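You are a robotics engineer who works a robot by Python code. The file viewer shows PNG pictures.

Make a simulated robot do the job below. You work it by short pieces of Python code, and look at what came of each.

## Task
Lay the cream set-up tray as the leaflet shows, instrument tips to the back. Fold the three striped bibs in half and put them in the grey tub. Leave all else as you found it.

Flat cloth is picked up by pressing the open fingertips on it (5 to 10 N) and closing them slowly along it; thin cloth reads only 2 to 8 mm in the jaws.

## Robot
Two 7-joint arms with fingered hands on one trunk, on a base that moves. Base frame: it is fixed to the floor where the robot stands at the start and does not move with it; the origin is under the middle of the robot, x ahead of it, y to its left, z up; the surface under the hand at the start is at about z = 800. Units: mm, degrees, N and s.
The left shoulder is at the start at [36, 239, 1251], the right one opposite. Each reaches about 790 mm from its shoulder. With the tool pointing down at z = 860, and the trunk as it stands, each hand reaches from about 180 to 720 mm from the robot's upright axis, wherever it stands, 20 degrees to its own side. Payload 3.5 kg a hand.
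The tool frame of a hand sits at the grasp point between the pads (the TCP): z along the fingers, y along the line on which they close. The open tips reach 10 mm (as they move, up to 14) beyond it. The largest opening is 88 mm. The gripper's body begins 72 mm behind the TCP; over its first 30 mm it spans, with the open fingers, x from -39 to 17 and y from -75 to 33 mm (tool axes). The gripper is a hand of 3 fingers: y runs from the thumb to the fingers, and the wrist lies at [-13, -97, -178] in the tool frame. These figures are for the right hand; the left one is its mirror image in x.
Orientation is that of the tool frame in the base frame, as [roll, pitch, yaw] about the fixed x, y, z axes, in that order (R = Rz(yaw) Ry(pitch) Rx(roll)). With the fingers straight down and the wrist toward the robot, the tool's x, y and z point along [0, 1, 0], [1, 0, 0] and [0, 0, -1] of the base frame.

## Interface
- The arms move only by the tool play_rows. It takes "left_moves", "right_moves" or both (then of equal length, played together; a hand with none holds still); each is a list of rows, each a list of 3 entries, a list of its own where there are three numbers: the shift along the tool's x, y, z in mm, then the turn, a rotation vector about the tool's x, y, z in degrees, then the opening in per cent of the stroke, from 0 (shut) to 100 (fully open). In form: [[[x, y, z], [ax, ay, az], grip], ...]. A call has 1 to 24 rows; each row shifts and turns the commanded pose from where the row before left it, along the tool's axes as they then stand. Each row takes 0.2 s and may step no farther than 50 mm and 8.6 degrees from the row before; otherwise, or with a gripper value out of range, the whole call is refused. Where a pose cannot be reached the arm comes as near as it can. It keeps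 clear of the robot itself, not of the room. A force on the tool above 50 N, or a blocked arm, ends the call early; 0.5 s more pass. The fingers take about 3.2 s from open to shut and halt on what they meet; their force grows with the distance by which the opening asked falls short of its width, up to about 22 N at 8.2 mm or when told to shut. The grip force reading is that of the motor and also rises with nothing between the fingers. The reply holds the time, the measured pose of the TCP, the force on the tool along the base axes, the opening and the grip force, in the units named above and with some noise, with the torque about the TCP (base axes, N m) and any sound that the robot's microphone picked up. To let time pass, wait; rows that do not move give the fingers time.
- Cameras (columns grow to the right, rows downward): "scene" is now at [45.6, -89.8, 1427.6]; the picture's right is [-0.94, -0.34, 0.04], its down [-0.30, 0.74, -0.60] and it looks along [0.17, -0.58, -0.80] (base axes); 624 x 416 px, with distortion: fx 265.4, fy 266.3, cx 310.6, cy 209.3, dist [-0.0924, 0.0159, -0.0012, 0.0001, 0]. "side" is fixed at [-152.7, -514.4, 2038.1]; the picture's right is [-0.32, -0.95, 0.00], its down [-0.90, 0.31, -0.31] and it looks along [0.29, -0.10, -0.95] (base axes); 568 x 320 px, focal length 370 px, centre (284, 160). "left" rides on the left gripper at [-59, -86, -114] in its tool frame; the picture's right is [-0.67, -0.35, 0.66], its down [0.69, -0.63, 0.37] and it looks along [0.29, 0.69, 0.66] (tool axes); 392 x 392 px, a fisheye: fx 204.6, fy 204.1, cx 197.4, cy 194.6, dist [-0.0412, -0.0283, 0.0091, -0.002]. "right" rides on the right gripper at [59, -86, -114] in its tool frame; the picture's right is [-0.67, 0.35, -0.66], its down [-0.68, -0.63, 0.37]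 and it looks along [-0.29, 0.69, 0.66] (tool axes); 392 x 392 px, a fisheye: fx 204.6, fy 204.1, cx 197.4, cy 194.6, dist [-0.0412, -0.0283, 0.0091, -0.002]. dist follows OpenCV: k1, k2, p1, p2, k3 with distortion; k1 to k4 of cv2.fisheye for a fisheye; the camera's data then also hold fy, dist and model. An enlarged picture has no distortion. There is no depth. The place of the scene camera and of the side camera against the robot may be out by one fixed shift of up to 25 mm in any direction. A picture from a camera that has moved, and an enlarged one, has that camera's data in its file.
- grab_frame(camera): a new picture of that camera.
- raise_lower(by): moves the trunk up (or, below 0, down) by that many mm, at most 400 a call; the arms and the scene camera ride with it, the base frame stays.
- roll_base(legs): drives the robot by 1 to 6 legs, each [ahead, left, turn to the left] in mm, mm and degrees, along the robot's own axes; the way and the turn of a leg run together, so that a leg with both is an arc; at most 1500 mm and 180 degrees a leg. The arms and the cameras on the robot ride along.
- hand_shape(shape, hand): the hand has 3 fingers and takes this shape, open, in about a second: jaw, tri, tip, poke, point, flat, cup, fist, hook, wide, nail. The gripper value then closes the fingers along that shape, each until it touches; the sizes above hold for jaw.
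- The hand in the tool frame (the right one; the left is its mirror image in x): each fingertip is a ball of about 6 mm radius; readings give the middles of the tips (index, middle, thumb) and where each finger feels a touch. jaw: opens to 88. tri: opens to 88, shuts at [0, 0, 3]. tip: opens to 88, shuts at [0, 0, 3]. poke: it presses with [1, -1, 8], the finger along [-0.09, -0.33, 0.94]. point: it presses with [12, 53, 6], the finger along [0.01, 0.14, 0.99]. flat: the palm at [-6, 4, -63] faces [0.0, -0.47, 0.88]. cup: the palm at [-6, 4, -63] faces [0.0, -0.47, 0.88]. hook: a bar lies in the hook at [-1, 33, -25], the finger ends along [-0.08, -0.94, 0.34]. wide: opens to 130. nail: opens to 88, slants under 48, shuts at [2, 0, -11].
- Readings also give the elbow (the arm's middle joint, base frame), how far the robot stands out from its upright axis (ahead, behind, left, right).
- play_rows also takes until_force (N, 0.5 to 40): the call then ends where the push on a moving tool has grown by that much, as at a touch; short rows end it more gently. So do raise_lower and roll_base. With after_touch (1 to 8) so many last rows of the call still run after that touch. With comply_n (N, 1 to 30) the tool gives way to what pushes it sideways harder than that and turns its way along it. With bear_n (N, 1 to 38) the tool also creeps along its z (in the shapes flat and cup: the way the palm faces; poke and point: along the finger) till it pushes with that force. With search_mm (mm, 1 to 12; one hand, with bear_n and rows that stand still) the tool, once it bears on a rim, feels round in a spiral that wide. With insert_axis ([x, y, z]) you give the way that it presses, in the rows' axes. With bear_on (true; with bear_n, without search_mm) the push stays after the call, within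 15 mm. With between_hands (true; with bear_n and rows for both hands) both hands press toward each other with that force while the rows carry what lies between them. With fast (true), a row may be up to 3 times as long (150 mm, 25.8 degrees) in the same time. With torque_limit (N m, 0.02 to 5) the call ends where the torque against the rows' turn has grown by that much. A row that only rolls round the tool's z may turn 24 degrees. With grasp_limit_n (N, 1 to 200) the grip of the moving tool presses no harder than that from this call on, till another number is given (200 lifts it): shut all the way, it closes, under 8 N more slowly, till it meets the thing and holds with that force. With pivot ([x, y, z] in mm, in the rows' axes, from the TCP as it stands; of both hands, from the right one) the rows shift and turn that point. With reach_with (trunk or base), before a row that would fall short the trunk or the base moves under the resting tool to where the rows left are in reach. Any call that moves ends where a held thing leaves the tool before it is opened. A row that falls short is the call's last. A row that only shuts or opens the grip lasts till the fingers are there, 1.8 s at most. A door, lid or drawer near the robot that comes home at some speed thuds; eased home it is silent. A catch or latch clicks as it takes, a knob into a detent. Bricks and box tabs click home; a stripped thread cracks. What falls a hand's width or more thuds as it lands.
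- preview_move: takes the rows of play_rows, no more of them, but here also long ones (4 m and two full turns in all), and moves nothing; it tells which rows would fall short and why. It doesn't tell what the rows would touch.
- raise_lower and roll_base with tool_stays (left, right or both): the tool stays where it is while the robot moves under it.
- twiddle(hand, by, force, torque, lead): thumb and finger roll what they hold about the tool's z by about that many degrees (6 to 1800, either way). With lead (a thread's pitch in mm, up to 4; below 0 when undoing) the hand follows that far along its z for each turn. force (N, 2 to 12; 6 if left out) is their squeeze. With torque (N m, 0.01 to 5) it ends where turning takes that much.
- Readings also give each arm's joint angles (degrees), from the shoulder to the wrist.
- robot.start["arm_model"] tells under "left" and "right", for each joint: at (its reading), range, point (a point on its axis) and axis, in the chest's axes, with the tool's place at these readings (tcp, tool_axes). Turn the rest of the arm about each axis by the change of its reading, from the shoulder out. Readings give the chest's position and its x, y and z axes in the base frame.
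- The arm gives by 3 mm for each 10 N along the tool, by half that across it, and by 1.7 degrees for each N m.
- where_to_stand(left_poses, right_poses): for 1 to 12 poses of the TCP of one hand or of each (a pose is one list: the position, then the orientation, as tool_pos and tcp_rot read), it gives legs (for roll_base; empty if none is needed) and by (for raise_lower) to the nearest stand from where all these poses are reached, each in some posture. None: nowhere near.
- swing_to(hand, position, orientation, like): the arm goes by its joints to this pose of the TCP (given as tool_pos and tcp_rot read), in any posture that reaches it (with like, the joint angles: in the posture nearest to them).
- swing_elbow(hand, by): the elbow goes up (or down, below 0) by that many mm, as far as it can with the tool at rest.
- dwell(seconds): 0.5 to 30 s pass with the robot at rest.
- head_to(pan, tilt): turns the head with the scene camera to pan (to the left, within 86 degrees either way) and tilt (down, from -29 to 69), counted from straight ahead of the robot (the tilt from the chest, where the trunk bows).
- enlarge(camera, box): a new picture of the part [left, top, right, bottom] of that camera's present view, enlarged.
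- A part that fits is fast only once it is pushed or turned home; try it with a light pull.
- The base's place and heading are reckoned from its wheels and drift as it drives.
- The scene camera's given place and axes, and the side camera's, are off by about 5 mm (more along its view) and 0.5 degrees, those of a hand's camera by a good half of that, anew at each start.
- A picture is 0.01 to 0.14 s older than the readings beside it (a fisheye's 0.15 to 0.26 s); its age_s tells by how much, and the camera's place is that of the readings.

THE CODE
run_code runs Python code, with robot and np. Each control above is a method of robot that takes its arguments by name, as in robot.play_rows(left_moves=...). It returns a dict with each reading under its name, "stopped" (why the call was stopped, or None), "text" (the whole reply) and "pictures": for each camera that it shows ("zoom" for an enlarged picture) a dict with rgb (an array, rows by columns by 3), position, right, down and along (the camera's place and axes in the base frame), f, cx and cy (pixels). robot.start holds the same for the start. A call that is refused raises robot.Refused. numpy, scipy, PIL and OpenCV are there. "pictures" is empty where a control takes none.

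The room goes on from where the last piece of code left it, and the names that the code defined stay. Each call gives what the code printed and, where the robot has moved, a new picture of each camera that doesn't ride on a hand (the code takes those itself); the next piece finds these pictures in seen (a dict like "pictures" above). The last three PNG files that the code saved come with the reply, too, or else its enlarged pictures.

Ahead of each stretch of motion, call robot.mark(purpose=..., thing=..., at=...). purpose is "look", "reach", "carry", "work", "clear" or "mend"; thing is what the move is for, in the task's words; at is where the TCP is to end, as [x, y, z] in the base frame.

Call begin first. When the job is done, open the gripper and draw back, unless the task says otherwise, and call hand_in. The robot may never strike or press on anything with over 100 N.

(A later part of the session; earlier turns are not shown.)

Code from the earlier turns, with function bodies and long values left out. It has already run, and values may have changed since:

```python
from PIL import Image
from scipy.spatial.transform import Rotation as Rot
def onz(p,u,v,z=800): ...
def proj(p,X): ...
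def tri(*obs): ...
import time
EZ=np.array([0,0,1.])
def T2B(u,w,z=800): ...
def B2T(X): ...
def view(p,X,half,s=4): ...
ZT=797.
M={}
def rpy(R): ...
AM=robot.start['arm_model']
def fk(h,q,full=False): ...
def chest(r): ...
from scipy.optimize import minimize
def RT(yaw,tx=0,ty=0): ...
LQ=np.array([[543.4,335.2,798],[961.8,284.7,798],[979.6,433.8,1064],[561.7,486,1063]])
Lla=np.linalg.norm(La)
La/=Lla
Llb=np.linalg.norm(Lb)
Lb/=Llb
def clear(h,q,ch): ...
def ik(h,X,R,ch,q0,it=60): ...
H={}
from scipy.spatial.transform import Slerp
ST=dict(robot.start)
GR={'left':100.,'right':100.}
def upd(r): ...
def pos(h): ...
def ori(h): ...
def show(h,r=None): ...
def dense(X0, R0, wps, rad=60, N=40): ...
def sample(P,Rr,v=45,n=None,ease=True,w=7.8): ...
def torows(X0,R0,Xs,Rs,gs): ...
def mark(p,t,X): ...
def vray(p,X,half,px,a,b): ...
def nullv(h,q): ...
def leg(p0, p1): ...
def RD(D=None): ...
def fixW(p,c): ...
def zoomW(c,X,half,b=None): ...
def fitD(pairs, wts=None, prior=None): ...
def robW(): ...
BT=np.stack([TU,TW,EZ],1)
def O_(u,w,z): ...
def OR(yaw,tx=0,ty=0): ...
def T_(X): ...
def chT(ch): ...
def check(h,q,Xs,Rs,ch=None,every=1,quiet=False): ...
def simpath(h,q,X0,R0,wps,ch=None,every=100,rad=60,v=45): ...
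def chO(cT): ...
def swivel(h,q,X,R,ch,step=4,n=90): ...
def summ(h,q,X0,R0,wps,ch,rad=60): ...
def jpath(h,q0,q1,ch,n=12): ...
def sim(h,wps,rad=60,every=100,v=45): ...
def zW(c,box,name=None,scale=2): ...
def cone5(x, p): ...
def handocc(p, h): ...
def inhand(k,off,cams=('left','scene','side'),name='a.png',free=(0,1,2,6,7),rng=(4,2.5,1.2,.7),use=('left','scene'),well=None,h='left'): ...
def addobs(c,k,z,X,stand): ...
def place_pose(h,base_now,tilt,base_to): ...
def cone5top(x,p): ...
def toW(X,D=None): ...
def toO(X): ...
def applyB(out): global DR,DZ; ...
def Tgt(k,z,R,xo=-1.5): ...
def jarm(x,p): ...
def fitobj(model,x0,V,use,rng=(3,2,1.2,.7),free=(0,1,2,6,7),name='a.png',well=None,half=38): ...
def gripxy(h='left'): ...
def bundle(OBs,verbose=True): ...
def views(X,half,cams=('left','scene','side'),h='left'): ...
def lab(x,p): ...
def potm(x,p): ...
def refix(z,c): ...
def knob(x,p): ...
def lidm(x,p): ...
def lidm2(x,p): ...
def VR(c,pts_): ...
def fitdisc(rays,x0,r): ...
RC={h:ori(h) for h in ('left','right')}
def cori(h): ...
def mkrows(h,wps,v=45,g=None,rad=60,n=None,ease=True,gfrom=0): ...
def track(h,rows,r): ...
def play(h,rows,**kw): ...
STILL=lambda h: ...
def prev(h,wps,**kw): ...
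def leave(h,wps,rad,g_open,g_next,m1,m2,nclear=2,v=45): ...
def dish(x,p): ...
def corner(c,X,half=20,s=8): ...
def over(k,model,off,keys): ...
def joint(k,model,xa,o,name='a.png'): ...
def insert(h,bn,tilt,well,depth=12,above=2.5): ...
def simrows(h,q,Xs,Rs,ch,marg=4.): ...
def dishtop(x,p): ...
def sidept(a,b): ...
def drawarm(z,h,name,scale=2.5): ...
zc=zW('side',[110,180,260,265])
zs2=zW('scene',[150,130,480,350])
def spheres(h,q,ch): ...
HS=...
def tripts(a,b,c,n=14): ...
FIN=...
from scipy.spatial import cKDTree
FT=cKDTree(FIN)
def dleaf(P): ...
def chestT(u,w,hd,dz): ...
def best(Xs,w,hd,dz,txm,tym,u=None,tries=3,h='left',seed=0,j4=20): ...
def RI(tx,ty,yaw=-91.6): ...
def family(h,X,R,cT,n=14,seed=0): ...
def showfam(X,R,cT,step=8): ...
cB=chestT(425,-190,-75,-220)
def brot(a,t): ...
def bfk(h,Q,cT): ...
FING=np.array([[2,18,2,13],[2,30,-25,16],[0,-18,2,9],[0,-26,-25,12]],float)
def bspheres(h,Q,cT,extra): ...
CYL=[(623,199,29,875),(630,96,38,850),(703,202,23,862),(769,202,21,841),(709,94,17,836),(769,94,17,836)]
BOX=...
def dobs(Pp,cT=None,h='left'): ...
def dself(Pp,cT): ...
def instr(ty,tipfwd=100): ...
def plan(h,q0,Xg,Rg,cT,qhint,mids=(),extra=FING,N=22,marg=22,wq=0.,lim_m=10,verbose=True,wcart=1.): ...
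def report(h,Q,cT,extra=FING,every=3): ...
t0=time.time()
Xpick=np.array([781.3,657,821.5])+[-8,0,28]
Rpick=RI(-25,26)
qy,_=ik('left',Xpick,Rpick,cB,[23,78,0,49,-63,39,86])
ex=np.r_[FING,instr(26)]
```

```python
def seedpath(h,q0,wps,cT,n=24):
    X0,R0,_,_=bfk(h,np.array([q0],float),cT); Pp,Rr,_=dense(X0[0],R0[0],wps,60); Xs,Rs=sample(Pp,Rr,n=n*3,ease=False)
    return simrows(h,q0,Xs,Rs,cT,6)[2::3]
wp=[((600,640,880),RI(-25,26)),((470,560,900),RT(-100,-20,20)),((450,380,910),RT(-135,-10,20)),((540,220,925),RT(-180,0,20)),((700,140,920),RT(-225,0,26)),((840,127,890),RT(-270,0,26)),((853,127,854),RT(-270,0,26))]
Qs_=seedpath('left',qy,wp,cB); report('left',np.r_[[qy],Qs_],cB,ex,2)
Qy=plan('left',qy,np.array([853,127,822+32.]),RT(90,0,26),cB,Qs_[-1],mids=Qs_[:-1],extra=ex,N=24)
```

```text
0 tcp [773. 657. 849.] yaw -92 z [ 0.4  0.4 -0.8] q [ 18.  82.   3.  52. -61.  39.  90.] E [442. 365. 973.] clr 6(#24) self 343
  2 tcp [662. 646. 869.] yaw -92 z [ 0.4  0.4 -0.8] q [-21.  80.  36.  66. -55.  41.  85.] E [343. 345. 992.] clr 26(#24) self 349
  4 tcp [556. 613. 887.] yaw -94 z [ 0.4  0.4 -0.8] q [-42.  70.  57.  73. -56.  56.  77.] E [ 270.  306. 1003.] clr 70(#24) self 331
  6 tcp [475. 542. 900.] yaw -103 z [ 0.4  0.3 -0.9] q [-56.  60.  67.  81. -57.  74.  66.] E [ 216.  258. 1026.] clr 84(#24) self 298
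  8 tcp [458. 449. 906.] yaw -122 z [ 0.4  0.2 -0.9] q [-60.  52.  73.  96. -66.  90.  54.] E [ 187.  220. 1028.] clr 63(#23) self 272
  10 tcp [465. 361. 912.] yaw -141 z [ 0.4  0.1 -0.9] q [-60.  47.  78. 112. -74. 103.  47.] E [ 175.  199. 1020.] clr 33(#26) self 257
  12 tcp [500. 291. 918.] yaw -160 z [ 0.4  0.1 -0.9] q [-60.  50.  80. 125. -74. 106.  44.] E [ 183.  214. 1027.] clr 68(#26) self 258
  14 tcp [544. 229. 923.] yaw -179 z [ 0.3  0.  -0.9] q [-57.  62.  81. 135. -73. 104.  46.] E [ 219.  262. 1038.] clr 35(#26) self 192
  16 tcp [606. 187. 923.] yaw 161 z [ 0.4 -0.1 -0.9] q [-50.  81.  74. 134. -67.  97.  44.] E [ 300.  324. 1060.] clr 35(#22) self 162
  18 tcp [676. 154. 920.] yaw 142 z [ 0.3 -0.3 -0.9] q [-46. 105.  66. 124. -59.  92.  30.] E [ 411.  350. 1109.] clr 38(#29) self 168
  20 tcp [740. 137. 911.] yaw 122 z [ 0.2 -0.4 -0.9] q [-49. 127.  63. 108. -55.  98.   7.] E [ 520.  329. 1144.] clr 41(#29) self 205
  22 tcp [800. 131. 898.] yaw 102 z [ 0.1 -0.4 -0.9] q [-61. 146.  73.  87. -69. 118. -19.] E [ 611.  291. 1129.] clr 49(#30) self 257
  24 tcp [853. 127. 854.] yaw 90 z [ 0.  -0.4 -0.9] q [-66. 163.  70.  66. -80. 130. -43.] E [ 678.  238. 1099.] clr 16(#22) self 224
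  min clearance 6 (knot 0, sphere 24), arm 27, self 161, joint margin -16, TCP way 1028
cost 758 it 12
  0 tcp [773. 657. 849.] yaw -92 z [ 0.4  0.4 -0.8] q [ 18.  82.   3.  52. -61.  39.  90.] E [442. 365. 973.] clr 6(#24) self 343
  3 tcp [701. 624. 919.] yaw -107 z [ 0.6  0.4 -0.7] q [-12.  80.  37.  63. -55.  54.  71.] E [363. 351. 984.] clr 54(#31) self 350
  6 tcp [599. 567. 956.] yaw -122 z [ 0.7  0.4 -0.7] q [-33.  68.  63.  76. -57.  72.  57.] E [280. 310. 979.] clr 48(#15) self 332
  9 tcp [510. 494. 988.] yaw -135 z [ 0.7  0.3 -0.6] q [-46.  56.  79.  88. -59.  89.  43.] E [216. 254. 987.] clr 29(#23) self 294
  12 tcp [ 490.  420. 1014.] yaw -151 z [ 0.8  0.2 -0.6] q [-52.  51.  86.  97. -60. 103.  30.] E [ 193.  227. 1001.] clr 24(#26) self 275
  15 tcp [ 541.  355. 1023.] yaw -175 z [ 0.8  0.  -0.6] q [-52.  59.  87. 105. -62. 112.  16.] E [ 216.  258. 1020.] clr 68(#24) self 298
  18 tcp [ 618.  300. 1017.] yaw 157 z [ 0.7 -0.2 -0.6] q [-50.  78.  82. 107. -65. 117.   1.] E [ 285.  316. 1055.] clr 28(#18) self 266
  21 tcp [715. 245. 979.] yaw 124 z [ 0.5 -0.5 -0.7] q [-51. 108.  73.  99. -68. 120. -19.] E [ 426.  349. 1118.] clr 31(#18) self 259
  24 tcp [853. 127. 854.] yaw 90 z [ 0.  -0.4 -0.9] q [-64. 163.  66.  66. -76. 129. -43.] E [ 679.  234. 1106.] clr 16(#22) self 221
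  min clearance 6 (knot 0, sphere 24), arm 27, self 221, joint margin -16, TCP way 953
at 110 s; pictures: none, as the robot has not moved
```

```python
def seedpath(h,q0,wps,cT,ez,n=24):
    X0,R0,_,_=bfk(h,np.array([q0],float),cT); Pp,Rr,_=dense(X0[0],R0[0],wps,60); Xs,Rs=sample(Pp,Rr,n=n*3,ease=False)
    zt=np.interp(np.linspace(0,1,len(Xs)),np.linspace(0,1,len(ez)),ez); q=np.array(q0,float); out=[]
    for X,R,z in zip(Xs,Rs,zt):
        q=simrows(h,q,[X],[R],cT,0)[0]; v=nullv(h,q); e=bfk(h,np.array([q,q+v]),cT)[2][:,3,2]
        q=simrows(h,q+v*np.clip((z-e[0])*(e[1]-e[0])/((e[1]-e[0])**2+.05),-4,4),[X],[R],cT,0)[0]; out.append(q)
    return np.array(out)[2::3]
Qs_=seedpath('left',qy,wp,cB,[970,950,930,930,960,1010,1060]); report('left',np.r_[[qy],Qs_],cB,ex,3)
Qy=plan('left',qy,np.array([853,127,822+32.]),RT(90,0,26),cB,Qs_[-1],mids=Qs_[:-1],extra=ex,N=24)
```

```text
0 tcp [773. 657. 849.] yaw -92 z [ 0.4  0.4 -0.8] q [ 18.  82.   3.  52. -61.  39.  90.] E [442. 365. 973.] clr 6(#24) self 343
  3 tcp [607. 635. 879.] yaw -92 z [ 0.4  0.4 -0.8] q [-22.  69.  52.  71. -75.  54.  89.] E [309. 323. 957.] clr 49(#26) self 337
  6 tcp [475. 542. 900.] yaw -103 z [ 0.4  0.3 -0.9] q [-34.  54.  76.  82. -90.  93.  73.] E [239. 265. 941.] clr 84(#24) self 299
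  9 tcp [456. 401. 909.] yaw -131 z [ 0.4  0.1 -0.9] q [-39.  45.  83. 104. -97. 121.  53.] E [207. 220. 930.] clr 62(#26) self 264
  12 tcp [500. 291. 918.] yaw -160 z [ 0.4  0.1 -0.9] q [-37.  47.  81. 125. -95. 129.  47.] E [216. 233. 930.] clr 68(#26) self 258
  15 tcp [573. 205. 924.] yaw 171 z [ 0.4 -0.1 -0.9] q [-26.  64.  68. 136. -85. 121.  52.] E [286. 308. 952.] clr 36(#26) self 172
  18 tcp [676. 154. 920.] yaw 142 z [ 0.3 -0.3 -0.9] q [ 17.  83.  19. 128. -80. 113.  42.] E [435. 366. 984.] clr 38(#29) self 168
  21 tcp [770. 133. 905.] yaw 112 z [ 0.2 -0.4 -0.9] q [ 72.  77. -42. 107. -89. 127.   8.] E [ 579.  353. 1022.] clr 37(#31) self 231
  24 tcp [853. 127. 854.] yaw 90 z [ 0.  -0.4 -0.9] q [  96.   60.  -78.   80. -100.  138.  -31.] E [ 682.  292. 1049.] clr 16(#22) self 273
  min clearance 6 (knot 0, sphere 24), arm 27, self 161, joint margin 8, TCP way 1028
cost 212 it 39
  0 tcp [773. 657. 849.] yaw -92 z [ 0.4  0.4 -0.8] q [ 18.  82.   3.  52. -61.  39.  90.] E [442. 365. 973.] clr 6(#24) self 343
  3 tcp [ 768.  624. 1002.] yaw -100 z [ 0.6  0.3 -0.7] q [ 11.  90.  21.  52. -52.  57.  85.] E [ 424.  367. 1020.] clr 22(#11) self 349
  6 tcp [ 773.  551. 1106.] yaw -122 z [ 0.8  0.1 -0.6] q [  8.  93.  35.  56. -50.  71.  78.] E [ 420.  365. 1043.] clr 23(#18) self 348
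  9 tcp [ 780.  446. 1137.] yaw -154 z [ 0.8 -0.1 -0.5] q [  9.  92.  38.  68. -49.  84.  66.] E [ 420.  365. 1040.] clr 22(#18) self 349
  12 tcp [ 784.  346. 1118.] yaw 178 z [ 0.8 -0.3 -0.5] q [ 15.  92.  31.  79. -47.  94.  47.] E [ 430.  367. 1036.] clr 22(#18) self 346
  15 tcp [ 786.  272. 1066.] yaw 156 z [ 0.7 -0.5 -0.5] q [ 26.  91.  13.  88. -50. 105.  25.] E [ 451.  369. 1032.] clr 22(#18) self 309
  18 tcp [ 793.  220. 1001.] yaw 135 z [ 0.5 -0.6 -0.6] q [ 46.  86.  -9.  93. -66. 118.   5.] E [ 498.  369. 1018.] clr 23(#7) self 277
  21 tcp [820. 174. 927.] yaw 113 z [ 0.3 -0.6 -0.7] q [ 67.  74. -34.  90. -91. 134. -14.] E [ 581.  351. 1003.] clr 29(#7) self 288
  24 tcp [853. 127. 854.] yaw 90 z [ 0.  -0.4 -0.9] q [  89.   58.  -66.   80. -113.  148.  -35.] E [ 680.  293. 1021.] clr 16(#22) self 277
  min clearance 6 (knot 0, sphere 24), arm 22, self 277, joint margin 16, TCP way 858
at 110 s; pictures: none, as the robot has not moved
```

```python
INS={'red':679.5,'blue':713.1,'green':747.4,'yellow':781.3}
for uB in (425,440):
  cB=chestT(uB,-190,-75,-220); print('stand',uB)
  for k,u in INS.items():
    for tx in (0,-10,-18,-25):
        X=np.array([u,658,820.]); R=RI(tx,25); q,e=ik('left',X,R,cB,[20,76,5,49,-70,42,88],100)
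        if e>.5: print(k,tx,'no'); continue
        sr=simrows.__defaults__; simrows.__defaults__=(0,); F=swivel('left',q,X,R,cB,step=6,n=12); simrows.__defaults__=sr
        Pp,rad,_,_,_,_=bspheres('left',F,cB,FING); c=(dobs(Pp)-rad); i=c[:,:19].min(1).argmax()
        print(k,tx,F[i].round(),'E',Pp[i,6].round(),'arm %.0f hand %.0f'%(c[i,:15].min(),c[i,15:20].min()))
```

```text
stand 425
red 0 [  15.   74.   30.   56. -122.   74.   94.] E [429. 358. 941.] arm 41 hand 41
red -10 [ -6.  95.  -1.  56. -39.  38.  82.] E [ 403.  363. 1036.] arm 54 hand 37
red -18 [ -4.  81.  20.  57. -64.  45.  86.] E [383. 356. 974.] arm 79 hand 33
red -25 [ -3.  76.  25.  56. -61.  46.  80.] E [378. 350. 952.] arm 81 hand 30
blue 0 [  20.   81.   10.   52. -105.   63.  100.] E [445. 366. 973.] arm 23 hand 41
blue -10 [  9.  86.   4.  54. -72.  46.  95.] E [420. 365. 994.] arm 39 hand 37
blue -18 [  5.  81.  13.  55. -67.  44.  89.] E [408. 361. 972.] arm 56 hand 33
blue -25 [  4.  77.  19.  54. -63.  44.  83.] E [402. 355. 950.] arm 69 hand 28
green 0 [  32.   77.    6.   47. -114.   66.   99.] E [481. 365. 964.] arm 1 hand 41
green -10 [ 23.  79.   8.  50. -94.  54.  98.] E [454. 364. 963.] arm 20 hand 37
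green -18 [  22.   68.   28.   52. -107.   60.   92.] E [456. 353. 918.] arm 31 hand 29
green -25 [  27.   59.   45.   52. -120.   68.   84.] E [477. 338. 883.] arm 21 hand 20
yellow 0 [  44.   73.    5.   40. -124.   69.   96.] E [522. 360. 961.] arm -24 hand 41
yellow -10 [ 35.  82. -14.  45. -81.  48.  98.] E [484. 368. 983.] arm -2 hand 37
yellow -18 [ 28.  77.   3.  47. -84.  48.  94.] E [471. 363. 954.] arm 14 hand 26
yellow -25 [ 24.  76.   5.  47. -70.  43.  87.] E [461. 361. 946.] arm 25 hand 11
stand 440
red 0 [   8.   77.   28.   57. -112.   69.   96.] E [424. 358. 956.] arm 41 hand 41
red -10 [ -8.  86.  18.  58. -66.  46.  90.] E [ 398.  358. 1000.] arm 59 hand 37
red -18 [ -8.  80.  24.  58. -63.  46.  84.] E [387. 353. 975.] arm 76 hand 33
red -25 [ -7.  75.  28.  57. -60.  47.  78.] E [383. 347. 953.] arm 81 hand 30
blue 0 [  14.   82.   13.   54. -103.   62.   99.] E [446. 365. 975.] arm 22 hand 41
blue -10 [  3.  87.   8.  55. -70.  46.  94.] E [423. 364. 996.] arm 37 hand 37
blue -18 [  1.  81.  16.  56. -65.  44.  88.] E [411. 359. 973.] arm 54 hand 33
blue -25 [  1.  76.  22.  55. -62.  45.  82.] E [406. 353. 951.] arm 67 hand 28
green 0 [  27.   78.    9.   50. -112.   66.   99.] E [481. 365. 965.] arm 1 hand 41
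green -10 [ 18.  78.  14.  52. -97.  56.  97.] E [457. 363. 957.] arm 19 hand 37
green -18 [  19.   69.   30.   53. -105.   60.   92.] E [458. 352. 918.] arm 30 hand 29
green -25 [  24.   59.   46.   54. -119.   68.   84.] E [480. 337. 881.] arm 20 hand 20
yellow 0 [  39.   75.    7.   44. -121.   69.   97.] E [520. 362. 959.] arm -22 hand 41
yellow -10 [ 29.  82.  -7.  47. -83.  49.  98.] E [484. 367. 979.] arm -1 hand 37
yellow -18 [ 23.  77.   6.  49. -82.  47.  94.] E [471. 363. 954.] arm 14 hand 26
yellow -25 [  25.   66.   28.   50. -100.   56.   88.] E [481. 349. 908.] arm 14 hand 11
at 110 s; pictures: none, as the robot has not moved
```

```python
cA=chT(chest(ST)); q0=np.array(ST['left_joint angles'])
qup=simrows('left',q0,[pos('left')+EZ*25,pos('left')+EZ*50],[ori('left')]*2,chest(ST))[-1]
Xv=np.array([345,620,1040.]); Rv=RI(-5,25)
qv,e=ik('left',Xv,Rv,cA,[-25,72,50,70,-75,55,90],100); print(qup,qv,e)
Qv=plan('left',qup,Xv,Rv,cA,qv,N=22,marg=35,wq=.15)
```

```text
[  39.99   21.92  -29.05  105.67   55.26 -138.82  120.66] [-42.24  81.95  52.12  68.03 -82.8   63.32  91.68] 0.0011326197523048997
cost 121 it 22
  0 tcp [712.  95. 879.] yaw -42 z [-0. -0. -1.] q [  40.   22.  -29.  106.   55. -139.  121.] E [413. 170. 941.] clr 28(#22) self 143
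  3 tcp [652. 200. 926.] yaw -38 z [ 0.2  0.  -1. ] q [  26.   42.  -19.  127.   51. -124.  116.] E [315. 257. 956.] clr 37(#24) self 209
  6 tcp [566. 290. 912.] yaw -33 z [ 0.3  0.2 -0.9] q [   3.   58.   -9.  134.   36. -103.  114.] E [ 191.  296. 1000.] clr 65(#22) self 203
  9 tcp [492. 355. 893.] yaw -37 z [ 0.3  0.3 -0.9] q [-23.  69.  -1. 133.  12. -79. 116.] E [ 100.  298. 1068.] clr 39(#22) self 209
  12 tcp [461. 426. 894.] yaw -50 z [ 0.4  0.4 -0.8] q [-39.  74.   8. 121. -17. -50. 121.] E [  67.  293. 1117.] clr 70(#23) self 267
  15 tcp [442. 499. 914.] yaw -68 z [ 0.4  0.4 -0.8] q [-45.  75.  20. 105. -46. -20. 127.] E [  59.  290. 1136.] clr 94(#24) self 333
  18 tcp [415. 565. 956.] yaw -80 z [ 0.3  0.5 -0.8] q [-46.  77.  34.  91. -62.  12. 118.] E [  65.  296. 1151.] clr 139(#24) self 337
  21 tcp [ 366.  610. 1017.] yaw -89 z [ 0.1  0.4 -0.9] q [-52.  84.  48.  74. -65.  45.  96.] E [  84.  307. 1192.] clr 122(#22) self 342
  22 tcp [ 345.  620. 1040.] yaw -92 z [ 0.1  0.4 -0.9] q [-55.  87.  53.  67. -66.  55.  89.] E [  92.  309. 1207.] clr 113(#22) self 343
  min clearance 28 (knot 0, sphere 22), arm 99, self 143, joint margin 9, TCP way 721
at 110 s; pictures: none, as the robot has not moved
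```

```python
from scipy.interpolate import CubicSpline
def qrows(h,Q,cT,pre=(),post=(),v=45,w=7.8,g=None):
    # Cartesian rows along a joint path; pre/post: extra (table-frame) poses before and after it
    t=np.linspace(0,1,len(Q)); Qd=CubicSpline(t,Q)(np.linspace(0,1,200)); X,R,_,_=bfk(h,Qd,cT)
    X0=T_(pos(h)); R0=BT.T@RD()@cori(h)
    Xf,Rf,_,_=bfk(h,np.array([ST[h+'_joint angles']]),cT); eX=X0-Xf[0]; eR=Rot.from_matrix(R0@Rf[0].T).as_rotvec()
    k=np.clip(1-np.linspace(0,1,200)*1.3,0,1)[:,None]; X=X+k*eX; R=Rot.from_rotvec(k*eR).as_matrix()@R
    def seg(Xa,Ra,Xb,Rb_,n=20):
        s=np.linspace(0,1,n+1); return Xa+(np.array(Xb)-Xa)*s[:,None],Slerp([0,1],Rot.from_matrix([Ra,Rb_]))(s).as_matrix()
    a,b=seg(X0,R0,X[0],R[0]); X=np.r_[a[:-1],X]; R=np.r_[b[:-1],R]
    for Xp,Rp_ in post:
        a,b=seg(X[-1],R[-1],Xp,Rp_); X=np.r_[X,a[1:]]; R=np.r_[R,b[1:]]
    Xo=np.array([O_(*x) for x in X]); Ro=Rot.from_matrix(RD().T@BT@R)
    Xs,Rs=sample(Xo,Ro,v,w=w); return torows(pos(h),cori(h),Xs,Rs,[GR[h] if g is None else g]*len(Xs)),Xs,Rs
def verify(h,rows,Xs,Rs,extra=FING,every=4):
    ch=chest(ST); Qf=simrows(h,ST[h+'_joint angles'],Xs,Rs,ch); print(len(rows),'rows'); report(h,Qf,chT(ch),extra,every)
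    n=len(rows)
    if n>24:
        idx=np.unique(np.round(np.linspace(0,n-1,24)).astype(int)); rr=torows(pos(h),cori(h),Xs[idx],Rs[idx],[rows[0][2]]*len(idx))
    else: rr=rows
    r=robot.preview_move(**{h+'_moves':rr}); k=[v for a,v in r.items() if 'short' in a]; print('  preview:',k if k else 'in reach'); return Qf,not k
qv,e=ik('left',Xv,Rv,cA,[-30,68,65,68,-105,70,88],100); print(qv,bfk('left',qv[None],cA)[2][0,3])
Qv=plan('left',qup,Xv,Rv,cA,qv,mids=Qv[1:-3],N=22,marg=35,wq=.6)
rows,Xs,Rs=qrows('left',Qv,cA); verify('left',rows,Xs,Rs);
```

```text
[ -26.87   75.62   54.15   68.76 -103.61   76.1    91.03] [ 101.24  313.59 1127.15]
cost 270 it 22
  0 tcp [712.  95. 879.] yaw -42 z [-0. -0. -1.] q [  40.   22.  -29.  106.   55. -139.  121.] E [413. 170. 941.] clr 28(#22) self 143
  3 tcp [669. 202. 940.] yaw -33 z [ 0.4 -0.1 -0.9] q [  23.   43.  -15.  127.   45. -110.  118.] E [301. 260. 956.] clr 52(#24) self 214
  6 tcp [616. 301. 997.] yaw -20 z [ 0.7  0.1 -0.7] q [  1.  53.   1. 134.  20. -79. 119.] E [184. 282. 983.] clr 93(#22) self 218
  9 tcp [ 562.  395. 1053.] yaw -2 z [ 0.9  0.3 -0.3] q [-14.  48.  17. 128. -16. -48. 127.] E [116. 251. 978.] clr 50(#22) self 267
  12 tcp [ 522.  481. 1103.] yaw 19 z [ 0.9  0.4 -0.1] q [ -8.  36.  33. 113. -58. -18. 139.] E [147. 216. 931.] clr 34(#24) self 224
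  15 tcp [ 529.  561. 1127.] yaw 20 z [ 0.9  0.5 -0.1] q [ 10.  33.  47.  95. -83.   7. 134.] E [235. 231. 924.] clr 70(#25) self 215
  18 tcp [ 513.  605. 1119.] yaw -75 z [ 0.8  0.4 -0.5] q [  4.  57.  48.  75. -81.  42. 107.] E [ 188.  305. 1016.] clr 124(#24) self 313
  21 tcp [ 400.  618. 1066.] yaw -93 z [ 0.3  0.4 -0.9] q [-22.  77.  50.  68. -91.  67.  94.] E [ 115.  320. 1127.] clr 115(#22) self 347
  22 tcp [ 345.  620. 1040.] yaw -92 z [ 0.1  0.4 -0.9] q [-33.  78.  53.  68. -96.  71.  92.] E [  95.  313. 1144.] clr 113(#22) self 345
  min clearance 28 (knot 0, sphere 22), arm 74, self 143, joint margin 10, TCP way 812
30 rows
  0 tcp [713.  94. 850.] yaw -42 z [-0. -0. -1.] q [  39.   24.  -33.  103.   51. -131.  119.] E [406. 177. 940.] clr -1(#22) self 148
  4 tcp [673. 195. 936.] yaw -34 z [ 0.4 -0.1 -0.9] q [  25.   43.  -17.  126.   46. -112.  119.] E [309. 259. 957.] clr 50(#24) self 214
  8 tcp [ 607.  319. 1007.] yaw -17 z [ 0.8  0.1 -0.6] q [ -3.  56.   3. 134.  13. -74. 123.] E [167. 285. 993.] clr 85(#22) self 223
  12 tcp [ 539.  436. 1078.] yaw 7 z [ 0.9  0.4 -0.2] q [-15.  45.  23. 121. -37. -36. 137.] E [111. 239. 968.] clr 36(#22) self 259
  16 tcp [ 532.  575. 1128.] yaw 9 z [ 0.9  0.5 -0.1] q [ -6.  58.  29.  90. -89. -21. 177.] E [ 150.  294. 1015.] clr 80(#21) self 312
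  20 tcp [ 516.  603. 1120.] yaw -71 z [ 0.8  0.4 -0.4] q [-43. 100.  18.  73. -88. -47. 220.] E [ 154.  330. 1221.] clr 122(#24) self 346
  24 tcp [ 461.  613. 1096.] yaw -92 z [ 0.6  0.4 -0.7] q [ -85.  101.   58.   65. -135.  -42.  247.] E [ 146.  319. 1257.] clr 120(#22) self 338
  28 tcp [ 359.  620. 1046.] yaw -92 z [ 0.1  0.4 -0.9] q [-110.   97.   76.   65. -169.  -44.  266.] E [ 133.  307. 1285.] clr 113(#22) self 332
  29 tcp [ 345.  620. 1040.] yaw -92 z [ 0.1  0.4 -0.9] q [-112.   97.   77.   65. -171.  -44.  267.] E [ 133.  305. 1288.] clr 113(#22) self 331
  min clearance -1 (knot 0, sphere 22), arm 92, self 148, joint margin -95, TCP way 839
  preview: in reach
at 110 s; pictures: scene, side
```

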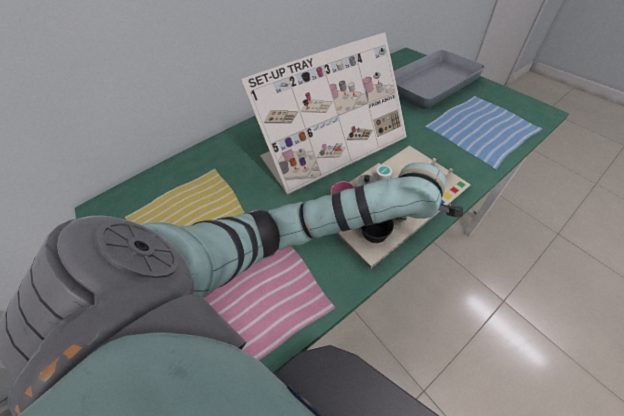

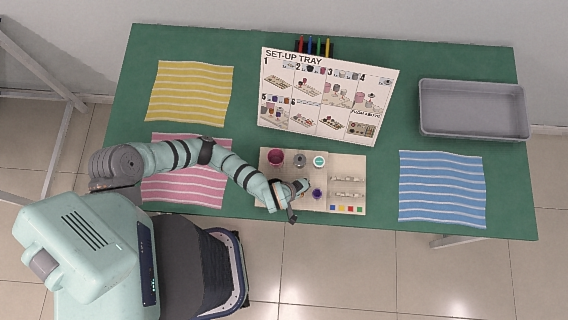

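```python
def swingcheck(h,qa,qb,cT,every=2,extra=FING):
    Q=np.array(qa)+(np.array(qb)-qa)*np.linspace(0,1,21)[:,None]; X=bfk(h,Q,cT)[0]; d=X[-1]-X[0]; d/=np.linalg.norm(d); e=(X-X[0])-np.outer((X-X[0])@d,d)
    report(h,Q,cT,extra,every); print('  off the line %.0f, sinks %.0f'%(np.linalg.norm(e,axis=1).max(),min(X[0,2],X[-1,2])-X[:,2].min()))
qup=simrows('left',q0,[pos('left')+EZ*35,pos('left')+EZ*70],[ori('left')]*2,chest(ST))[-1]
qv2,_=ik('left',Xv,Rv,cA,[-33,78,53,68,-96,71,92],100)
swingcheck('left',qup,qv2,cA)
```

```text
0 tcp [712.  95. 899.] yaw -42 z [-0. -0. -1.] q [  41.   20.  -26.  107.   58. -145.  122.] E [420. 162. 941.] clr 48(#22) self 138
  2 tcp [717. 187. 867.] yaw -25 z [ 0.2 -0.1 -1. ] q [  33.   26.  -18.  103.   43. -123.  119.] E [378. 191. 932.] clr -10(#22) self 155
  4 tcp [707. 297. 855.] yaw -13 z [ 0.4  0.  -0.9] q [  26.   32.  -10.   99.   28. -102.  116.] E [333. 218. 929.] clr 13(#22) self 180
  6 tcp [676. 409. 867.] yaw -5 z [ 0.5  0.2 -0.8] q [ 19.  37.  -2.  95.  12. -80. 113.] E [287. 240. 935.] clr -17(#15) self 212
  8 tcp [630. 503. 903.] yaw -3 z [ 0.6  0.4 -0.7] q [ 11.  43.   6.  92.  -3. -59. 110.] E [243. 260. 948.] clr -31(#16) self 243
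  10 tcp [582. 568. 949.] yaw -9 z [ 0.6  0.5 -0.6] q [  4.  49.  13.  88. -19. -37. 107.] E [201. 275. 969.] clr 3(#18) self 272
  12 tcp [539. 603. 991.] yaw -30 z [ 0.6  0.6 -0.5] q [ -3.  55.  21.  84. -34. -15. 104.] E [165. 287. 997.] clr 53(#18) self 299
  14 tcp [ 500.  618. 1016.] yaw -63 z [ 0.6  0.5 -0.6] q [-11.  61.  29.  80. -49.   6. 101.] E [ 135.  297. 1030.] clr 110(#22) self 319
  16 tcp [ 457.  623. 1026.] yaw -83 z [ 0.5  0.5 -0.7] q [-18.  66.  37.  76. -65.  28.  98.] E [ 113.  304. 1067.] clr 108(#22) self 332
  18 tcp [ 405.  624. 1030.] yaw -90 z [ 0.3  0.5 -0.8] q [-25.  72.  45.  72. -80.  49.  95.] E [ 100.  309. 1106.] clr 109(#22) self 340
  20 tcp [ 345.  620. 1040.] yaw -92 z [ 0.1  0.4 -0.9] q [-33.  78.  53.  68. -96.  71.  92.] E [  95.  313. 1144.] clr 113(#22) self 345
  min clearance -31 (knot 8, sphere 16), arm 29, self 138, joint margin 19, TCP way 807
  off the line 185, sinks 45
at 110 s; pictures: none, as the robot has not moved
```

```python
for P1,R1 in [((430,380,930),(-50,-10,15)),((400,400,950),(-55,-15,20)),((420,360,940),(-45,-15,15))]:
    wps=[(pos('left')+EZ*70,OR(-42)),(O_(560,215,915),OR(-45,-5,5)),(O_(*P1),OR(*R1))]
    rows,Xs,Rs=mkrows('left',wps,rad=[25,70]); Qf,ok=verify('left',rows,Xs,Rs,every=20)
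    swingcheck('left',Qf[-1],qv2,cA,5)
```

```text
12 rows
  0 tcp [712.  95. 850.] yaw -42 z [-0. -0. -1.] q [  39.   24.  -33.  103.   51. -131.  119.] E [406. 177. 940.] clr -1(#22) self 148
  11 tcp [430. 380. 930.] yaw -50 z [-0.   0.3 -1. ] q [-28.  59.  27. 136.  51. -90.  69.] E [  70.  270. 1048.] clr 87(#23) self 251
  min clearance -1 (knot 0, sphere 22), arm 81, self 140, joint margin 4, TCP way 443
  preview: in reach
  0 tcp [430. 380. 930.] yaw -50 z [-0.   0.3 -1. ] q [-28.  59.  27. 136.  51. -90.  69.] E [  70.  270. 1048.] clr 87(#23) self 251
  5 tcp [ 479.  506. 1036.] yaw -50 z [ 0.4  0.6 -0.7] q [-29.  64.  34. 119.  15. -50.  75.] E [  74.  284. 1072.] clr 62(#23) self 323
  10 tcp [ 494.  554. 1115.] yaw -88 z [ 0.6  0.7 -0.4] q [-30.  69.  40. 102. -22.  -9.  81.] E [  79.  295. 1096.] clr 97(#22) self 333
  15 tcp [ 463.  584. 1094.] yaw -104 z [ 0.5  0.6 -0.6] q [-31.  73.  47.  85. -59.  31.  86.] E [  86.  305. 1120.] clr 117(#23) self 340
  20 tcp [ 345.  620. 1040.] yaw -92 z [ 0.1  0.4 -0.9] q [-33.  78.  53.  68. -96.  71.  92.] E [  95.  313. 1144.] clr 113(#22) self 345
  min clearance 62 (knot 5, sphere 23), arm 139, self 251, joint margin 8, TCP way 456
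  off the line 165, sinks 0
13 rows
  0 tcp [712.  95. 849.] yaw -42 z [-0. -0. -1.] q [  39.   24.  -33.  103.   51. -131.  119.] E [406. 178. 940.] clr -1(#22) self 148
  12 tcp [400. 400. 950.] yaw -55 z [ 0.   0.4 -0.9] q [-40.  57.  36. 138.  44. -76.  60.] E [  30.  248. 1070.] clr 117(#23) self 257
  min clearance -1 (knot 0, sphere 22), arm 81, self 140, joint margin 1, TCP way 480
  preview: in reach
  0 tcp [400. 400. 950.] yaw -55 z [ 0.   0.4 -0.9] q [-40.  57.  36. 138.  44. -76.  60.] E [  30.  248. 1070.] clr 117(#23) self 257
  5 tcp [ 452.  508. 1051.] yaw -63 z [ 0.4  0.7 -0.6] q [-38.  62.  40. 120.   9. -39.  68.] E [  45.  268. 1086.] clr 88(#23) self 316
  10 tcp [ 474.  548. 1112.] yaw -96 z [ 0.6  0.7 -0.4] q [-36.  68.  45. 103. -26.  -3.  76.] E [  62.  286. 1104.] clr 102(#22) self 328
  15 tcp [ 448.  581. 1087.] yaw -105 z [ 0.5  0.6 -0.6] q [-34.  73.  49.  86. -61.  34.  84.] E [  78.  301. 1124.] clr 120(#23) self 338
  20 tcp [ 345.  620. 1040.] yaw -92 z [ 0.1  0.4 -0.9] q [-33.  78.  53.  68. -96.  71.  92.] E [  95.  313. 1144.] clr 113(#22) self 345
  min clearance 88 (knot 6, sphere 22), arm 139, self 257, joint margin 6, TCP way 407
  off the line 150, sinks 0
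12 rows
  0 tcp [712.  95. 849.] yaw -42 z [-0. -0. -1.] q [  39.   24.  -33.  103.   51. -131.  119.] E [406. 178. 940.] clr -1(#22) self 148
  11 tcp [420. 360. 940.] yaw -45 z [-0.   0.4 -0.9] q [-31.  60.  25. 143.  44. -96.  82.] E [  61.  266. 1053.] clr 108(#23) self 215
  min clearance -1 (knot 0, sphere 22), arm 81, self 140, joint margin -0, TCP way 436
  preview: in reach
  0 tcp [420. 360. 940.] yaw -45 z [-0.   0.4 -0.9] q [-31.  60.  25. 143.  44. -96.  82.] E [  61.  266. 1053.] clr 108(#23) self 215
  5 tcp [ 481.  480. 1036.] yaw -48 z [ 0.4  0.6 -0.7] q [-31.  64.  32. 124.   9. -54.  85.] E [  68.  281. 1075.] clr 57(#22) self 312
  10 tcp [ 502.  535. 1108.] yaw -87 z [ 0.6  0.6 -0.5] q [-32.  69.  39. 106. -26. -12.  87.] E [  76.  294. 1098.] clr 78(#22) self 332
  15 tcp [ 467.  577. 1089.] yaw -103 z [ 0.5  0.6 -0.6] q [-32.  73.  46.  87. -61.  29.  90.] E [  85.  304. 1121.] clr 107(#23) self 340
  20 tcp [ 345.  620. 1040.] yaw -92 z [ 0.1  0.4 -0.9] q [-33.  78.  53.  68. -96.  71.  92.] E [  95.  313. 1144.] clr 113(#22) self 345
  min clearance 53 (knot 6, sphere 22), arm 139, self 215, joint margin 1, TCP way 462
  off the line 167, sinks 0
at 110 s; pictures: scene, side
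```

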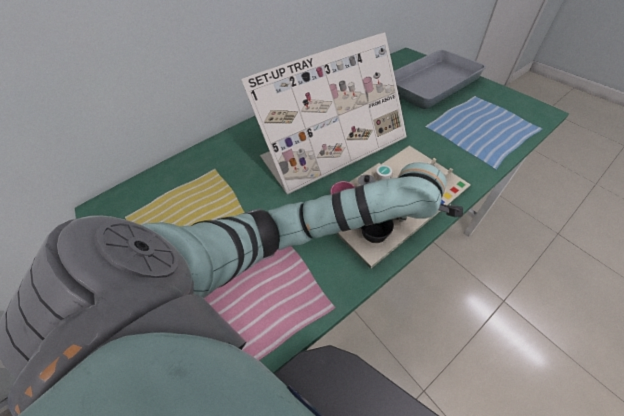

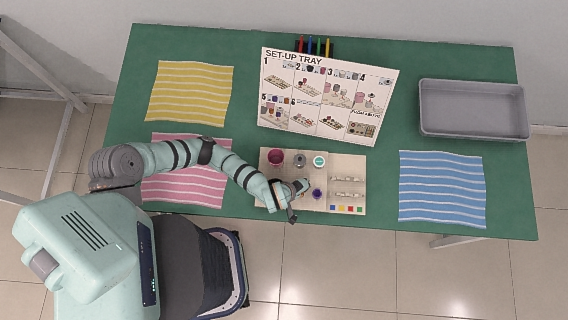

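```python
mark('clear','orange dish',pos('left')+EZ*70); r=play('left',[[[0,0,0],[0,0,0],50]])
wps=[(pos('left')+EZ*72,OR(-42)),(O_(555,245,918),OR(-46,-3,5)),(O_(400,430,945),OR(-55,-10,18))]
rows,Xs,Rs=mkrows('left',wps,rad=[25,70]); rows=[[a,b,50 if i<3 else 30] for i,(a,b,_) in enumerate(rows)]
Qf,ok=verify('left',rows,Xs,Rs,every=3)
XI=lambda k:np.array([INS[k],658,820.])
if ok:
    mark('reach','red instrument',O_(*XI('red'))); r=play('left',rows)
    swingcheck('left',np.array(ST['left_joint angles']),qv2,chT(chest(ST)),5)
    vs={c:zoomW(c,H['orange'][:3]+EZ*8,34) for c in ('scene','side')}
    xq=fitobj(dishtop,np.r_[H['orange'][:2],803.5,M['orange'][3:],0,0],vs,('scene','side'),free=(0,1,2),name='b.png',half=34)
```

```text
left t 111.7 stop None pos [  98.8 -648.7  829.1] rot [-179.1, 0.8, 25.1] F [-0.7, 1.8, -0.5] gap 42.9 gf 0.0 q [38.1, 25.2, -35.4, 101.7, 48.1, -125.3, 118.4] elbow [301.0, -395.0, 940.0] chest [2.7, -125.0, 1167.7]
   {'left_mean force': [-0.5, 1.41, 1.0], 'right_mean force': [1.07, -0.04, -0.52], "left joints allow a turn about the tool's z of": [320.0, -60.0]}
14 rows
  0 tcp [712.  95. 848.] yaw -42 z [-0. -0. -1.] q [  39.   24.  -33.  103.   50. -130.  119.] E [405. 178. 940.] clr -3(#22) self 149
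  3 tcp [656. 149. 907.] yaw -43 z [-0.  0. -1.] q [  32.   27.  -20.  120.   63. -150.  119.] E [368. 194. 928.] clr 28(#22) self 156
  6 tcp [565. 237. 917.] yaw -46 z [-0.   0.1 -1. ] q [  15.   44.   -7.  134.   67. -138.  106.] E [261. 262. 951.] clr 45(#22) self 199
  9 tcp [483. 331. 931.] yaw -50 z [-0.   0.2 -1. ] q [ -10.   56.   16.  137.   60. -109.   79.] E [ 138.  283. 1005.] clr 65(#22) self 228
  12 tcp [410. 419. 943.] yaw -54 z [-0.   0.3 -0.9] q [-29.  54.  37. 131.  57. -84.  49.] E [  59.  252. 1031.] clr 104(#23) self 289
  13 tcp [400. 430. 945.] yaw -55 z [-0.   0.3 -0.9] q [-31.  53.  39. 130.  57. -81.  46.] E [  52.  248. 1033.] clr 113(#23) self 294
  min clearance -3 (knot 0, sphere 22), arm 86, self 141, joint margin 6, TCP way 502
  preview: in reach
left t 115.5 stop None pos [ 528.5 -491.1  945.1] rot [169.6, -17.5, 15.4] F [-0.1, 1.4, -0.8] gap 27.0 gf 0.0 q [-28.9, 51.2, 39.8, 129.7, 58.0, -83.4, 44.1] elbow [491.0, -103.0, 1024.0] chest [4.2, -123.8, 1167.1]
   {"left joints allow a turn about the tool's z of": [280.0, -200.0]}
  0 tcp [398. 431. 945.] yaw -55 z [-0.   0.3 -0.9] q [-29.  51.  40. 130.  58. -83.  44.] E [  55.  245. 1022.] clr 116(#23) self 289
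  5 tcp [ 424.  556. 1055.] yaw -52 z [ 0.3  0.7 -0.7] q [-30.  58.  43. 114.  20. -45.  56.] E [  60.  267. 1051.] clr 131(#23) self 309
  10 tcp [ 447.  590. 1134.] yaw -90 z [ 0.5  0.8 -0.4] q [-31.  65.  46.  99. -19.  -6.  68.] E [  68.  286. 1081.] clr 142(#22) self 325
  15 tcp [ 441.  599. 1105.] yaw -105 z [ 0.6  0.6 -0.6] q [-32.  71.  50.  84. -57.  32.  80.] E [  79.  301. 1112.] clr 135(#24) self 337
  20 tcp [ 344.  621. 1039.] yaw -92 z [ 0.1  0.4 -0.9] q [-33.  78.  53.  68. -96.  71.  92.] E [  94.  314. 1143.] clr 112(#22) self 345
  min clearance 112 (knot 20, sphere 22), arm 137, self 289, joint margin 14, TCP way 424
  off the line 148, sinks 0
('scene', 'side') base [  97.32 -646.44  803.15] d [ 0.04  0.74 -0.35] tilt [0. 0.] res 0.11
at 115 s; pictures: scene, side, b.png
```

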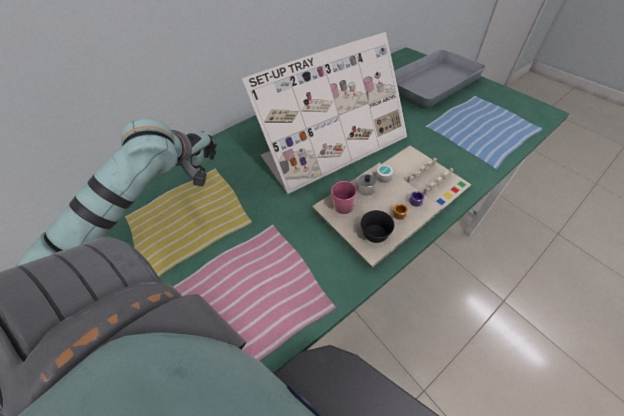

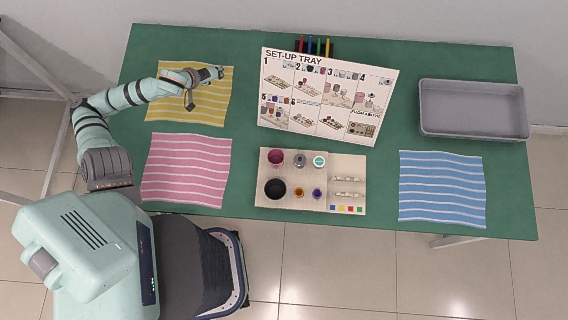

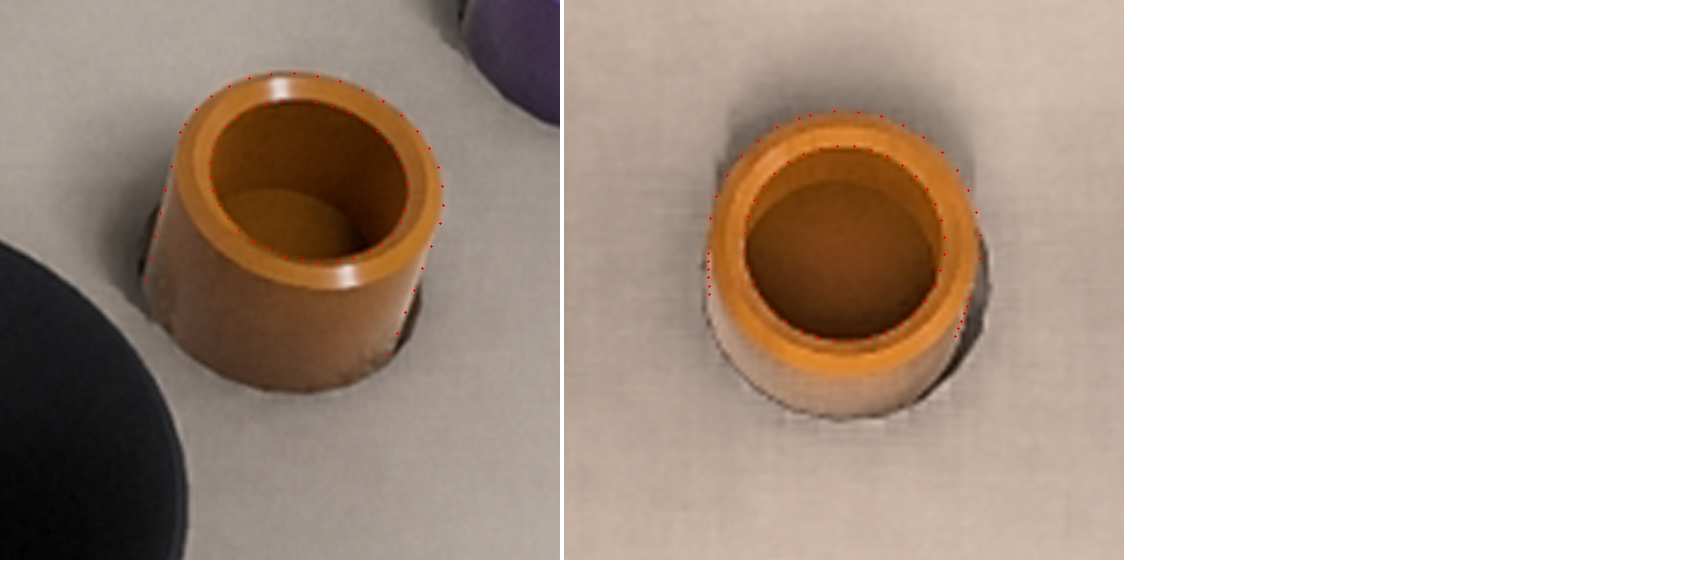

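```python
Xs_=T2B(868,120,815)
TS=zoomW('side',Xs_,(75,75,10)); TC=zoomW('scene',Xs_,(70,70,10))
Image.fromarray(view(TS,Xs_,78,7)[0]).save('a.png'); Image.fromarray(view(TC,Xs_,78,7)[0]).save('b.png')
r=upd(robot.swing_to(hand='left',position=[float(a) for a in O_(*Xv)],orientation=[float(a) for a in rpy(RD().T@BT@Rv)],like=[float(a) for a in qv2])); RC['left']=RD().T@BT@Rv; show('left',r)
```

```text
left t 118.4 stop None pos [ 726.1 -516.  1039.4] rot [174.4, -24.8, -22.1] F [-0.5, -0.2, 0.4] gap 27.0 gf 0.0 q [-33.4, 78.6, 52.9, 67.9, -94.2, 70.4, 91.6] elbow [539.0, -166.0, 1148.0] chest [4.9, -124.1, 1166.9]
at 118 s; pictures: scene, side, a.png, b.png
```

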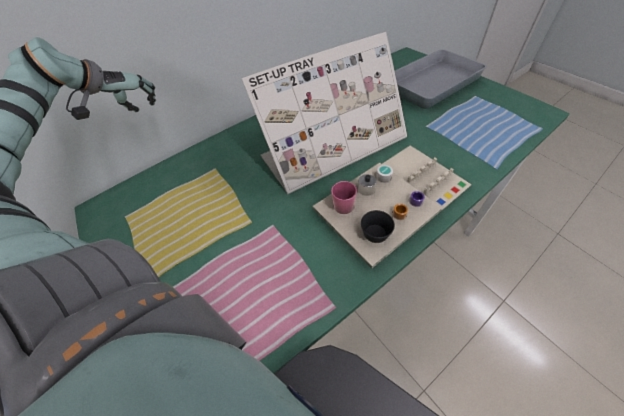

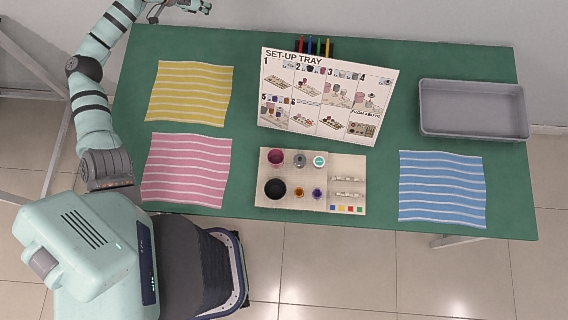

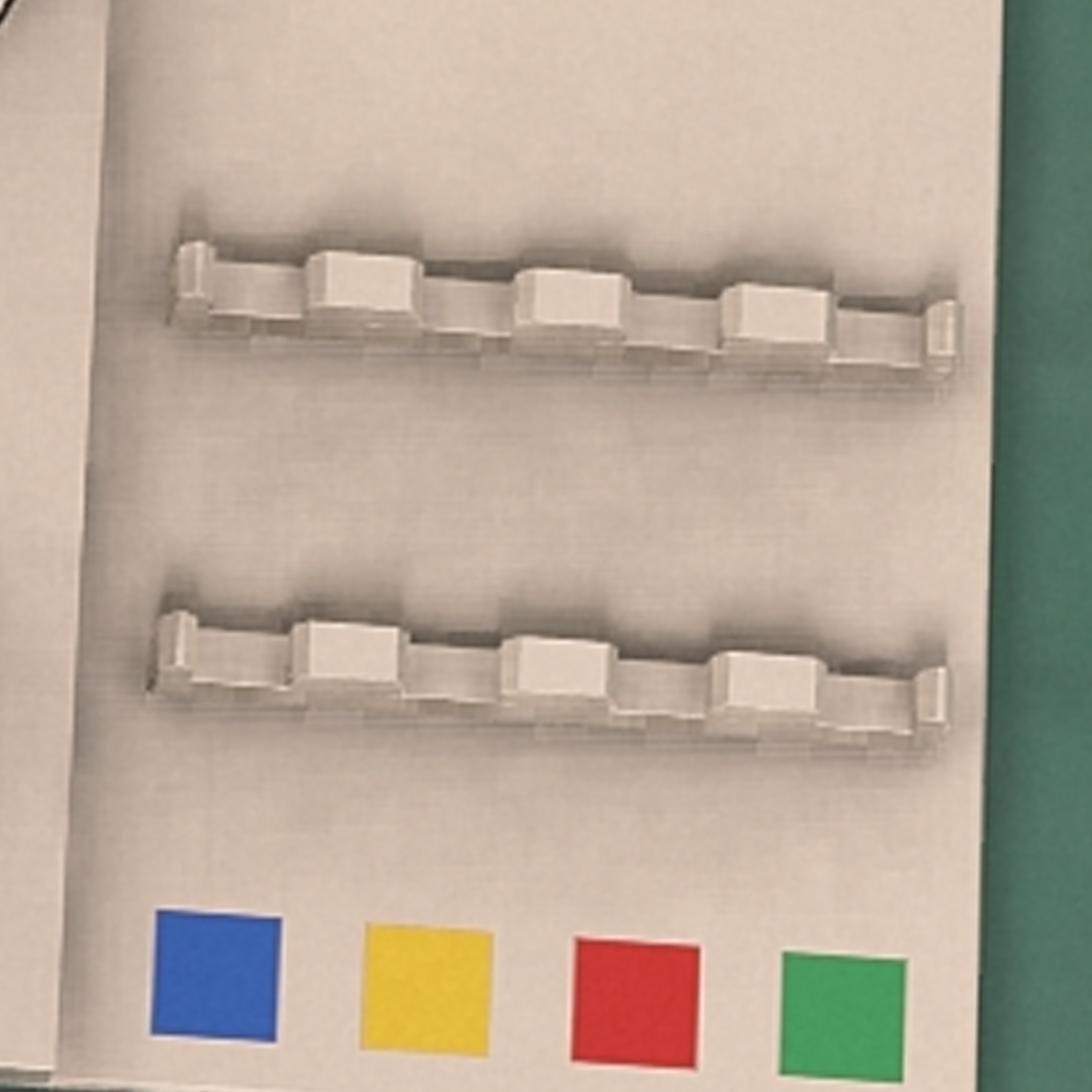

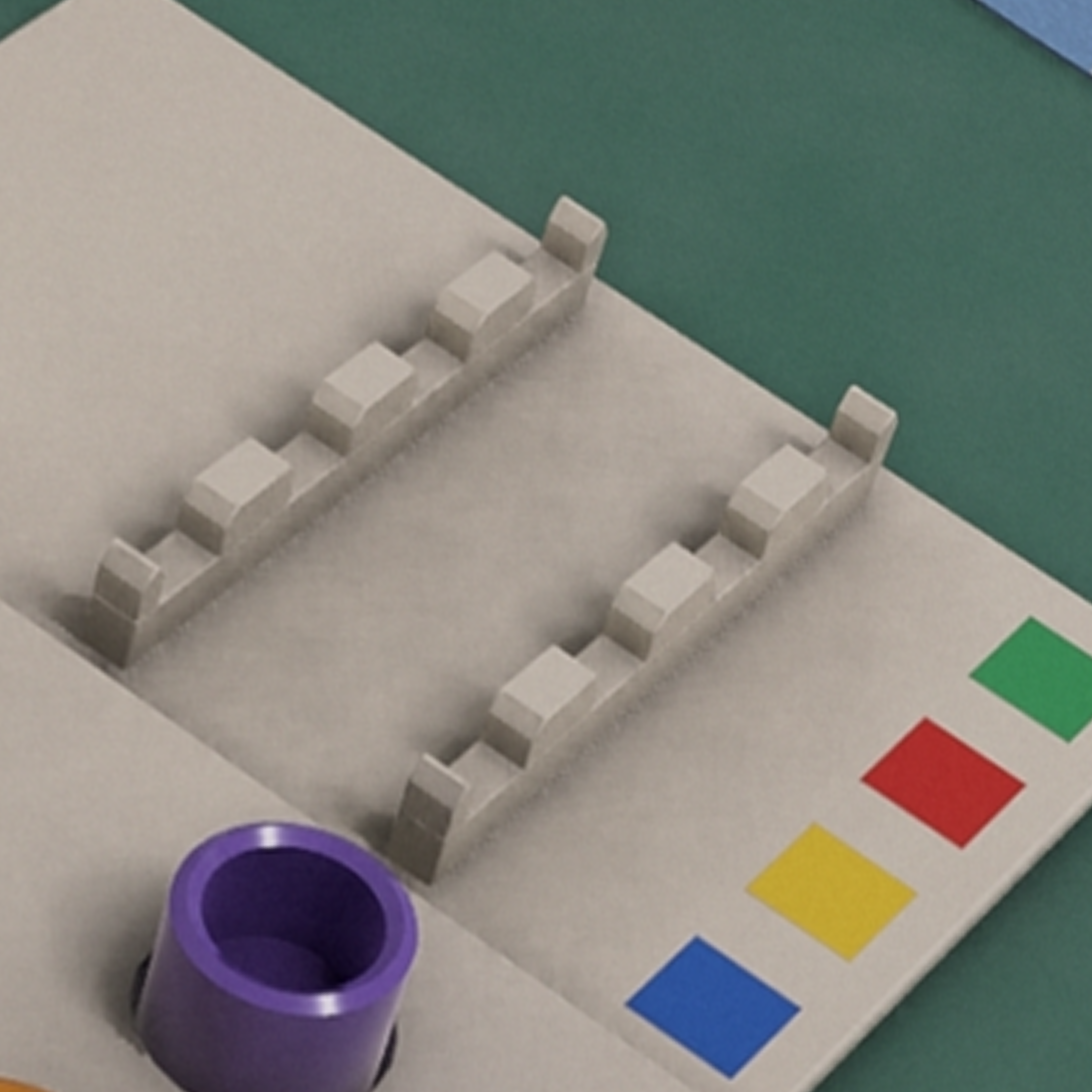

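```python
def vt(p,a,b):
    o_,d=vray(p,Xs_,78,1092,a,b); return (p,*proj(p,o_+d*500)[0])
PP={'b1':((369,282),(240,473)),'b2':((571,298),(368,376)),'b3':((779,313),(485,284)),'f1':((352,652),(547,682)),'f2':((561,666),(669,579)),'f3':((770,682),(784,478)),
'blue':((216,976),(713,1007)),'yellow':((428,988),(832,891)),'red':((636,1002),(943,782)),'green':((843,1016),(1049,678)),'slotfloor f1':((244,659),(482,776))}
TP={}
for k,(a,b) in PP.items():
    X,e_=tri(vt(TS,*a),vt(TC,*b)); TP[k]=X; print(k,B2T(X),e_)
pB=(428,-190,-75); lg=leg(robW(),pB); print(robW(),lg)
mark('reach','red instrument',O_(*XI('red')))
r=upd(robot.roll_base(legs=[lg])); print(r['stopped'],robW(),ST['robot x, y, heading'],T_(pos('left')))
zc=zW('side',[170,180,320,265],'c.png',2)
```

```text
b1 [839.99 155.58 821.05] [0.3, 0.3]
b2 [869.11 155.08 822.09] [0.1, 0.1]
b3 [899.51 155.61 821.29] [0.2, 0.2]
f1 [839.82 101.18 821.81] [0.3, 0.3]
f2 [869.78 101.15 821.68] [0.1, 0.1]
f3 [899.86 101.09 821.91] [0.2, 0.2]
blue [824.85  56.87 803.53] [0.2, 0.2]
yellow [855.27  57.07 803.37] [0.1, 0.1]
red [885.33  57.15 803.25] [0.1, 0.1]
green [915.43  57.18 803.26] [0.2, 0.2]
slotfloor f1 [825.49 100.37 814.26] [0.1, 0.1]
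[ 257.81 -195.67  -74.52] [165.69548159487803, -39.25909340628302, -0.4751037323298135]
None [ 431.13 -189.96  -75.02] [-53.9, -278.5, -98.0] [ 522.6   626.5  1039.39]
at 120 s; pictures: scene, side, c.png
```

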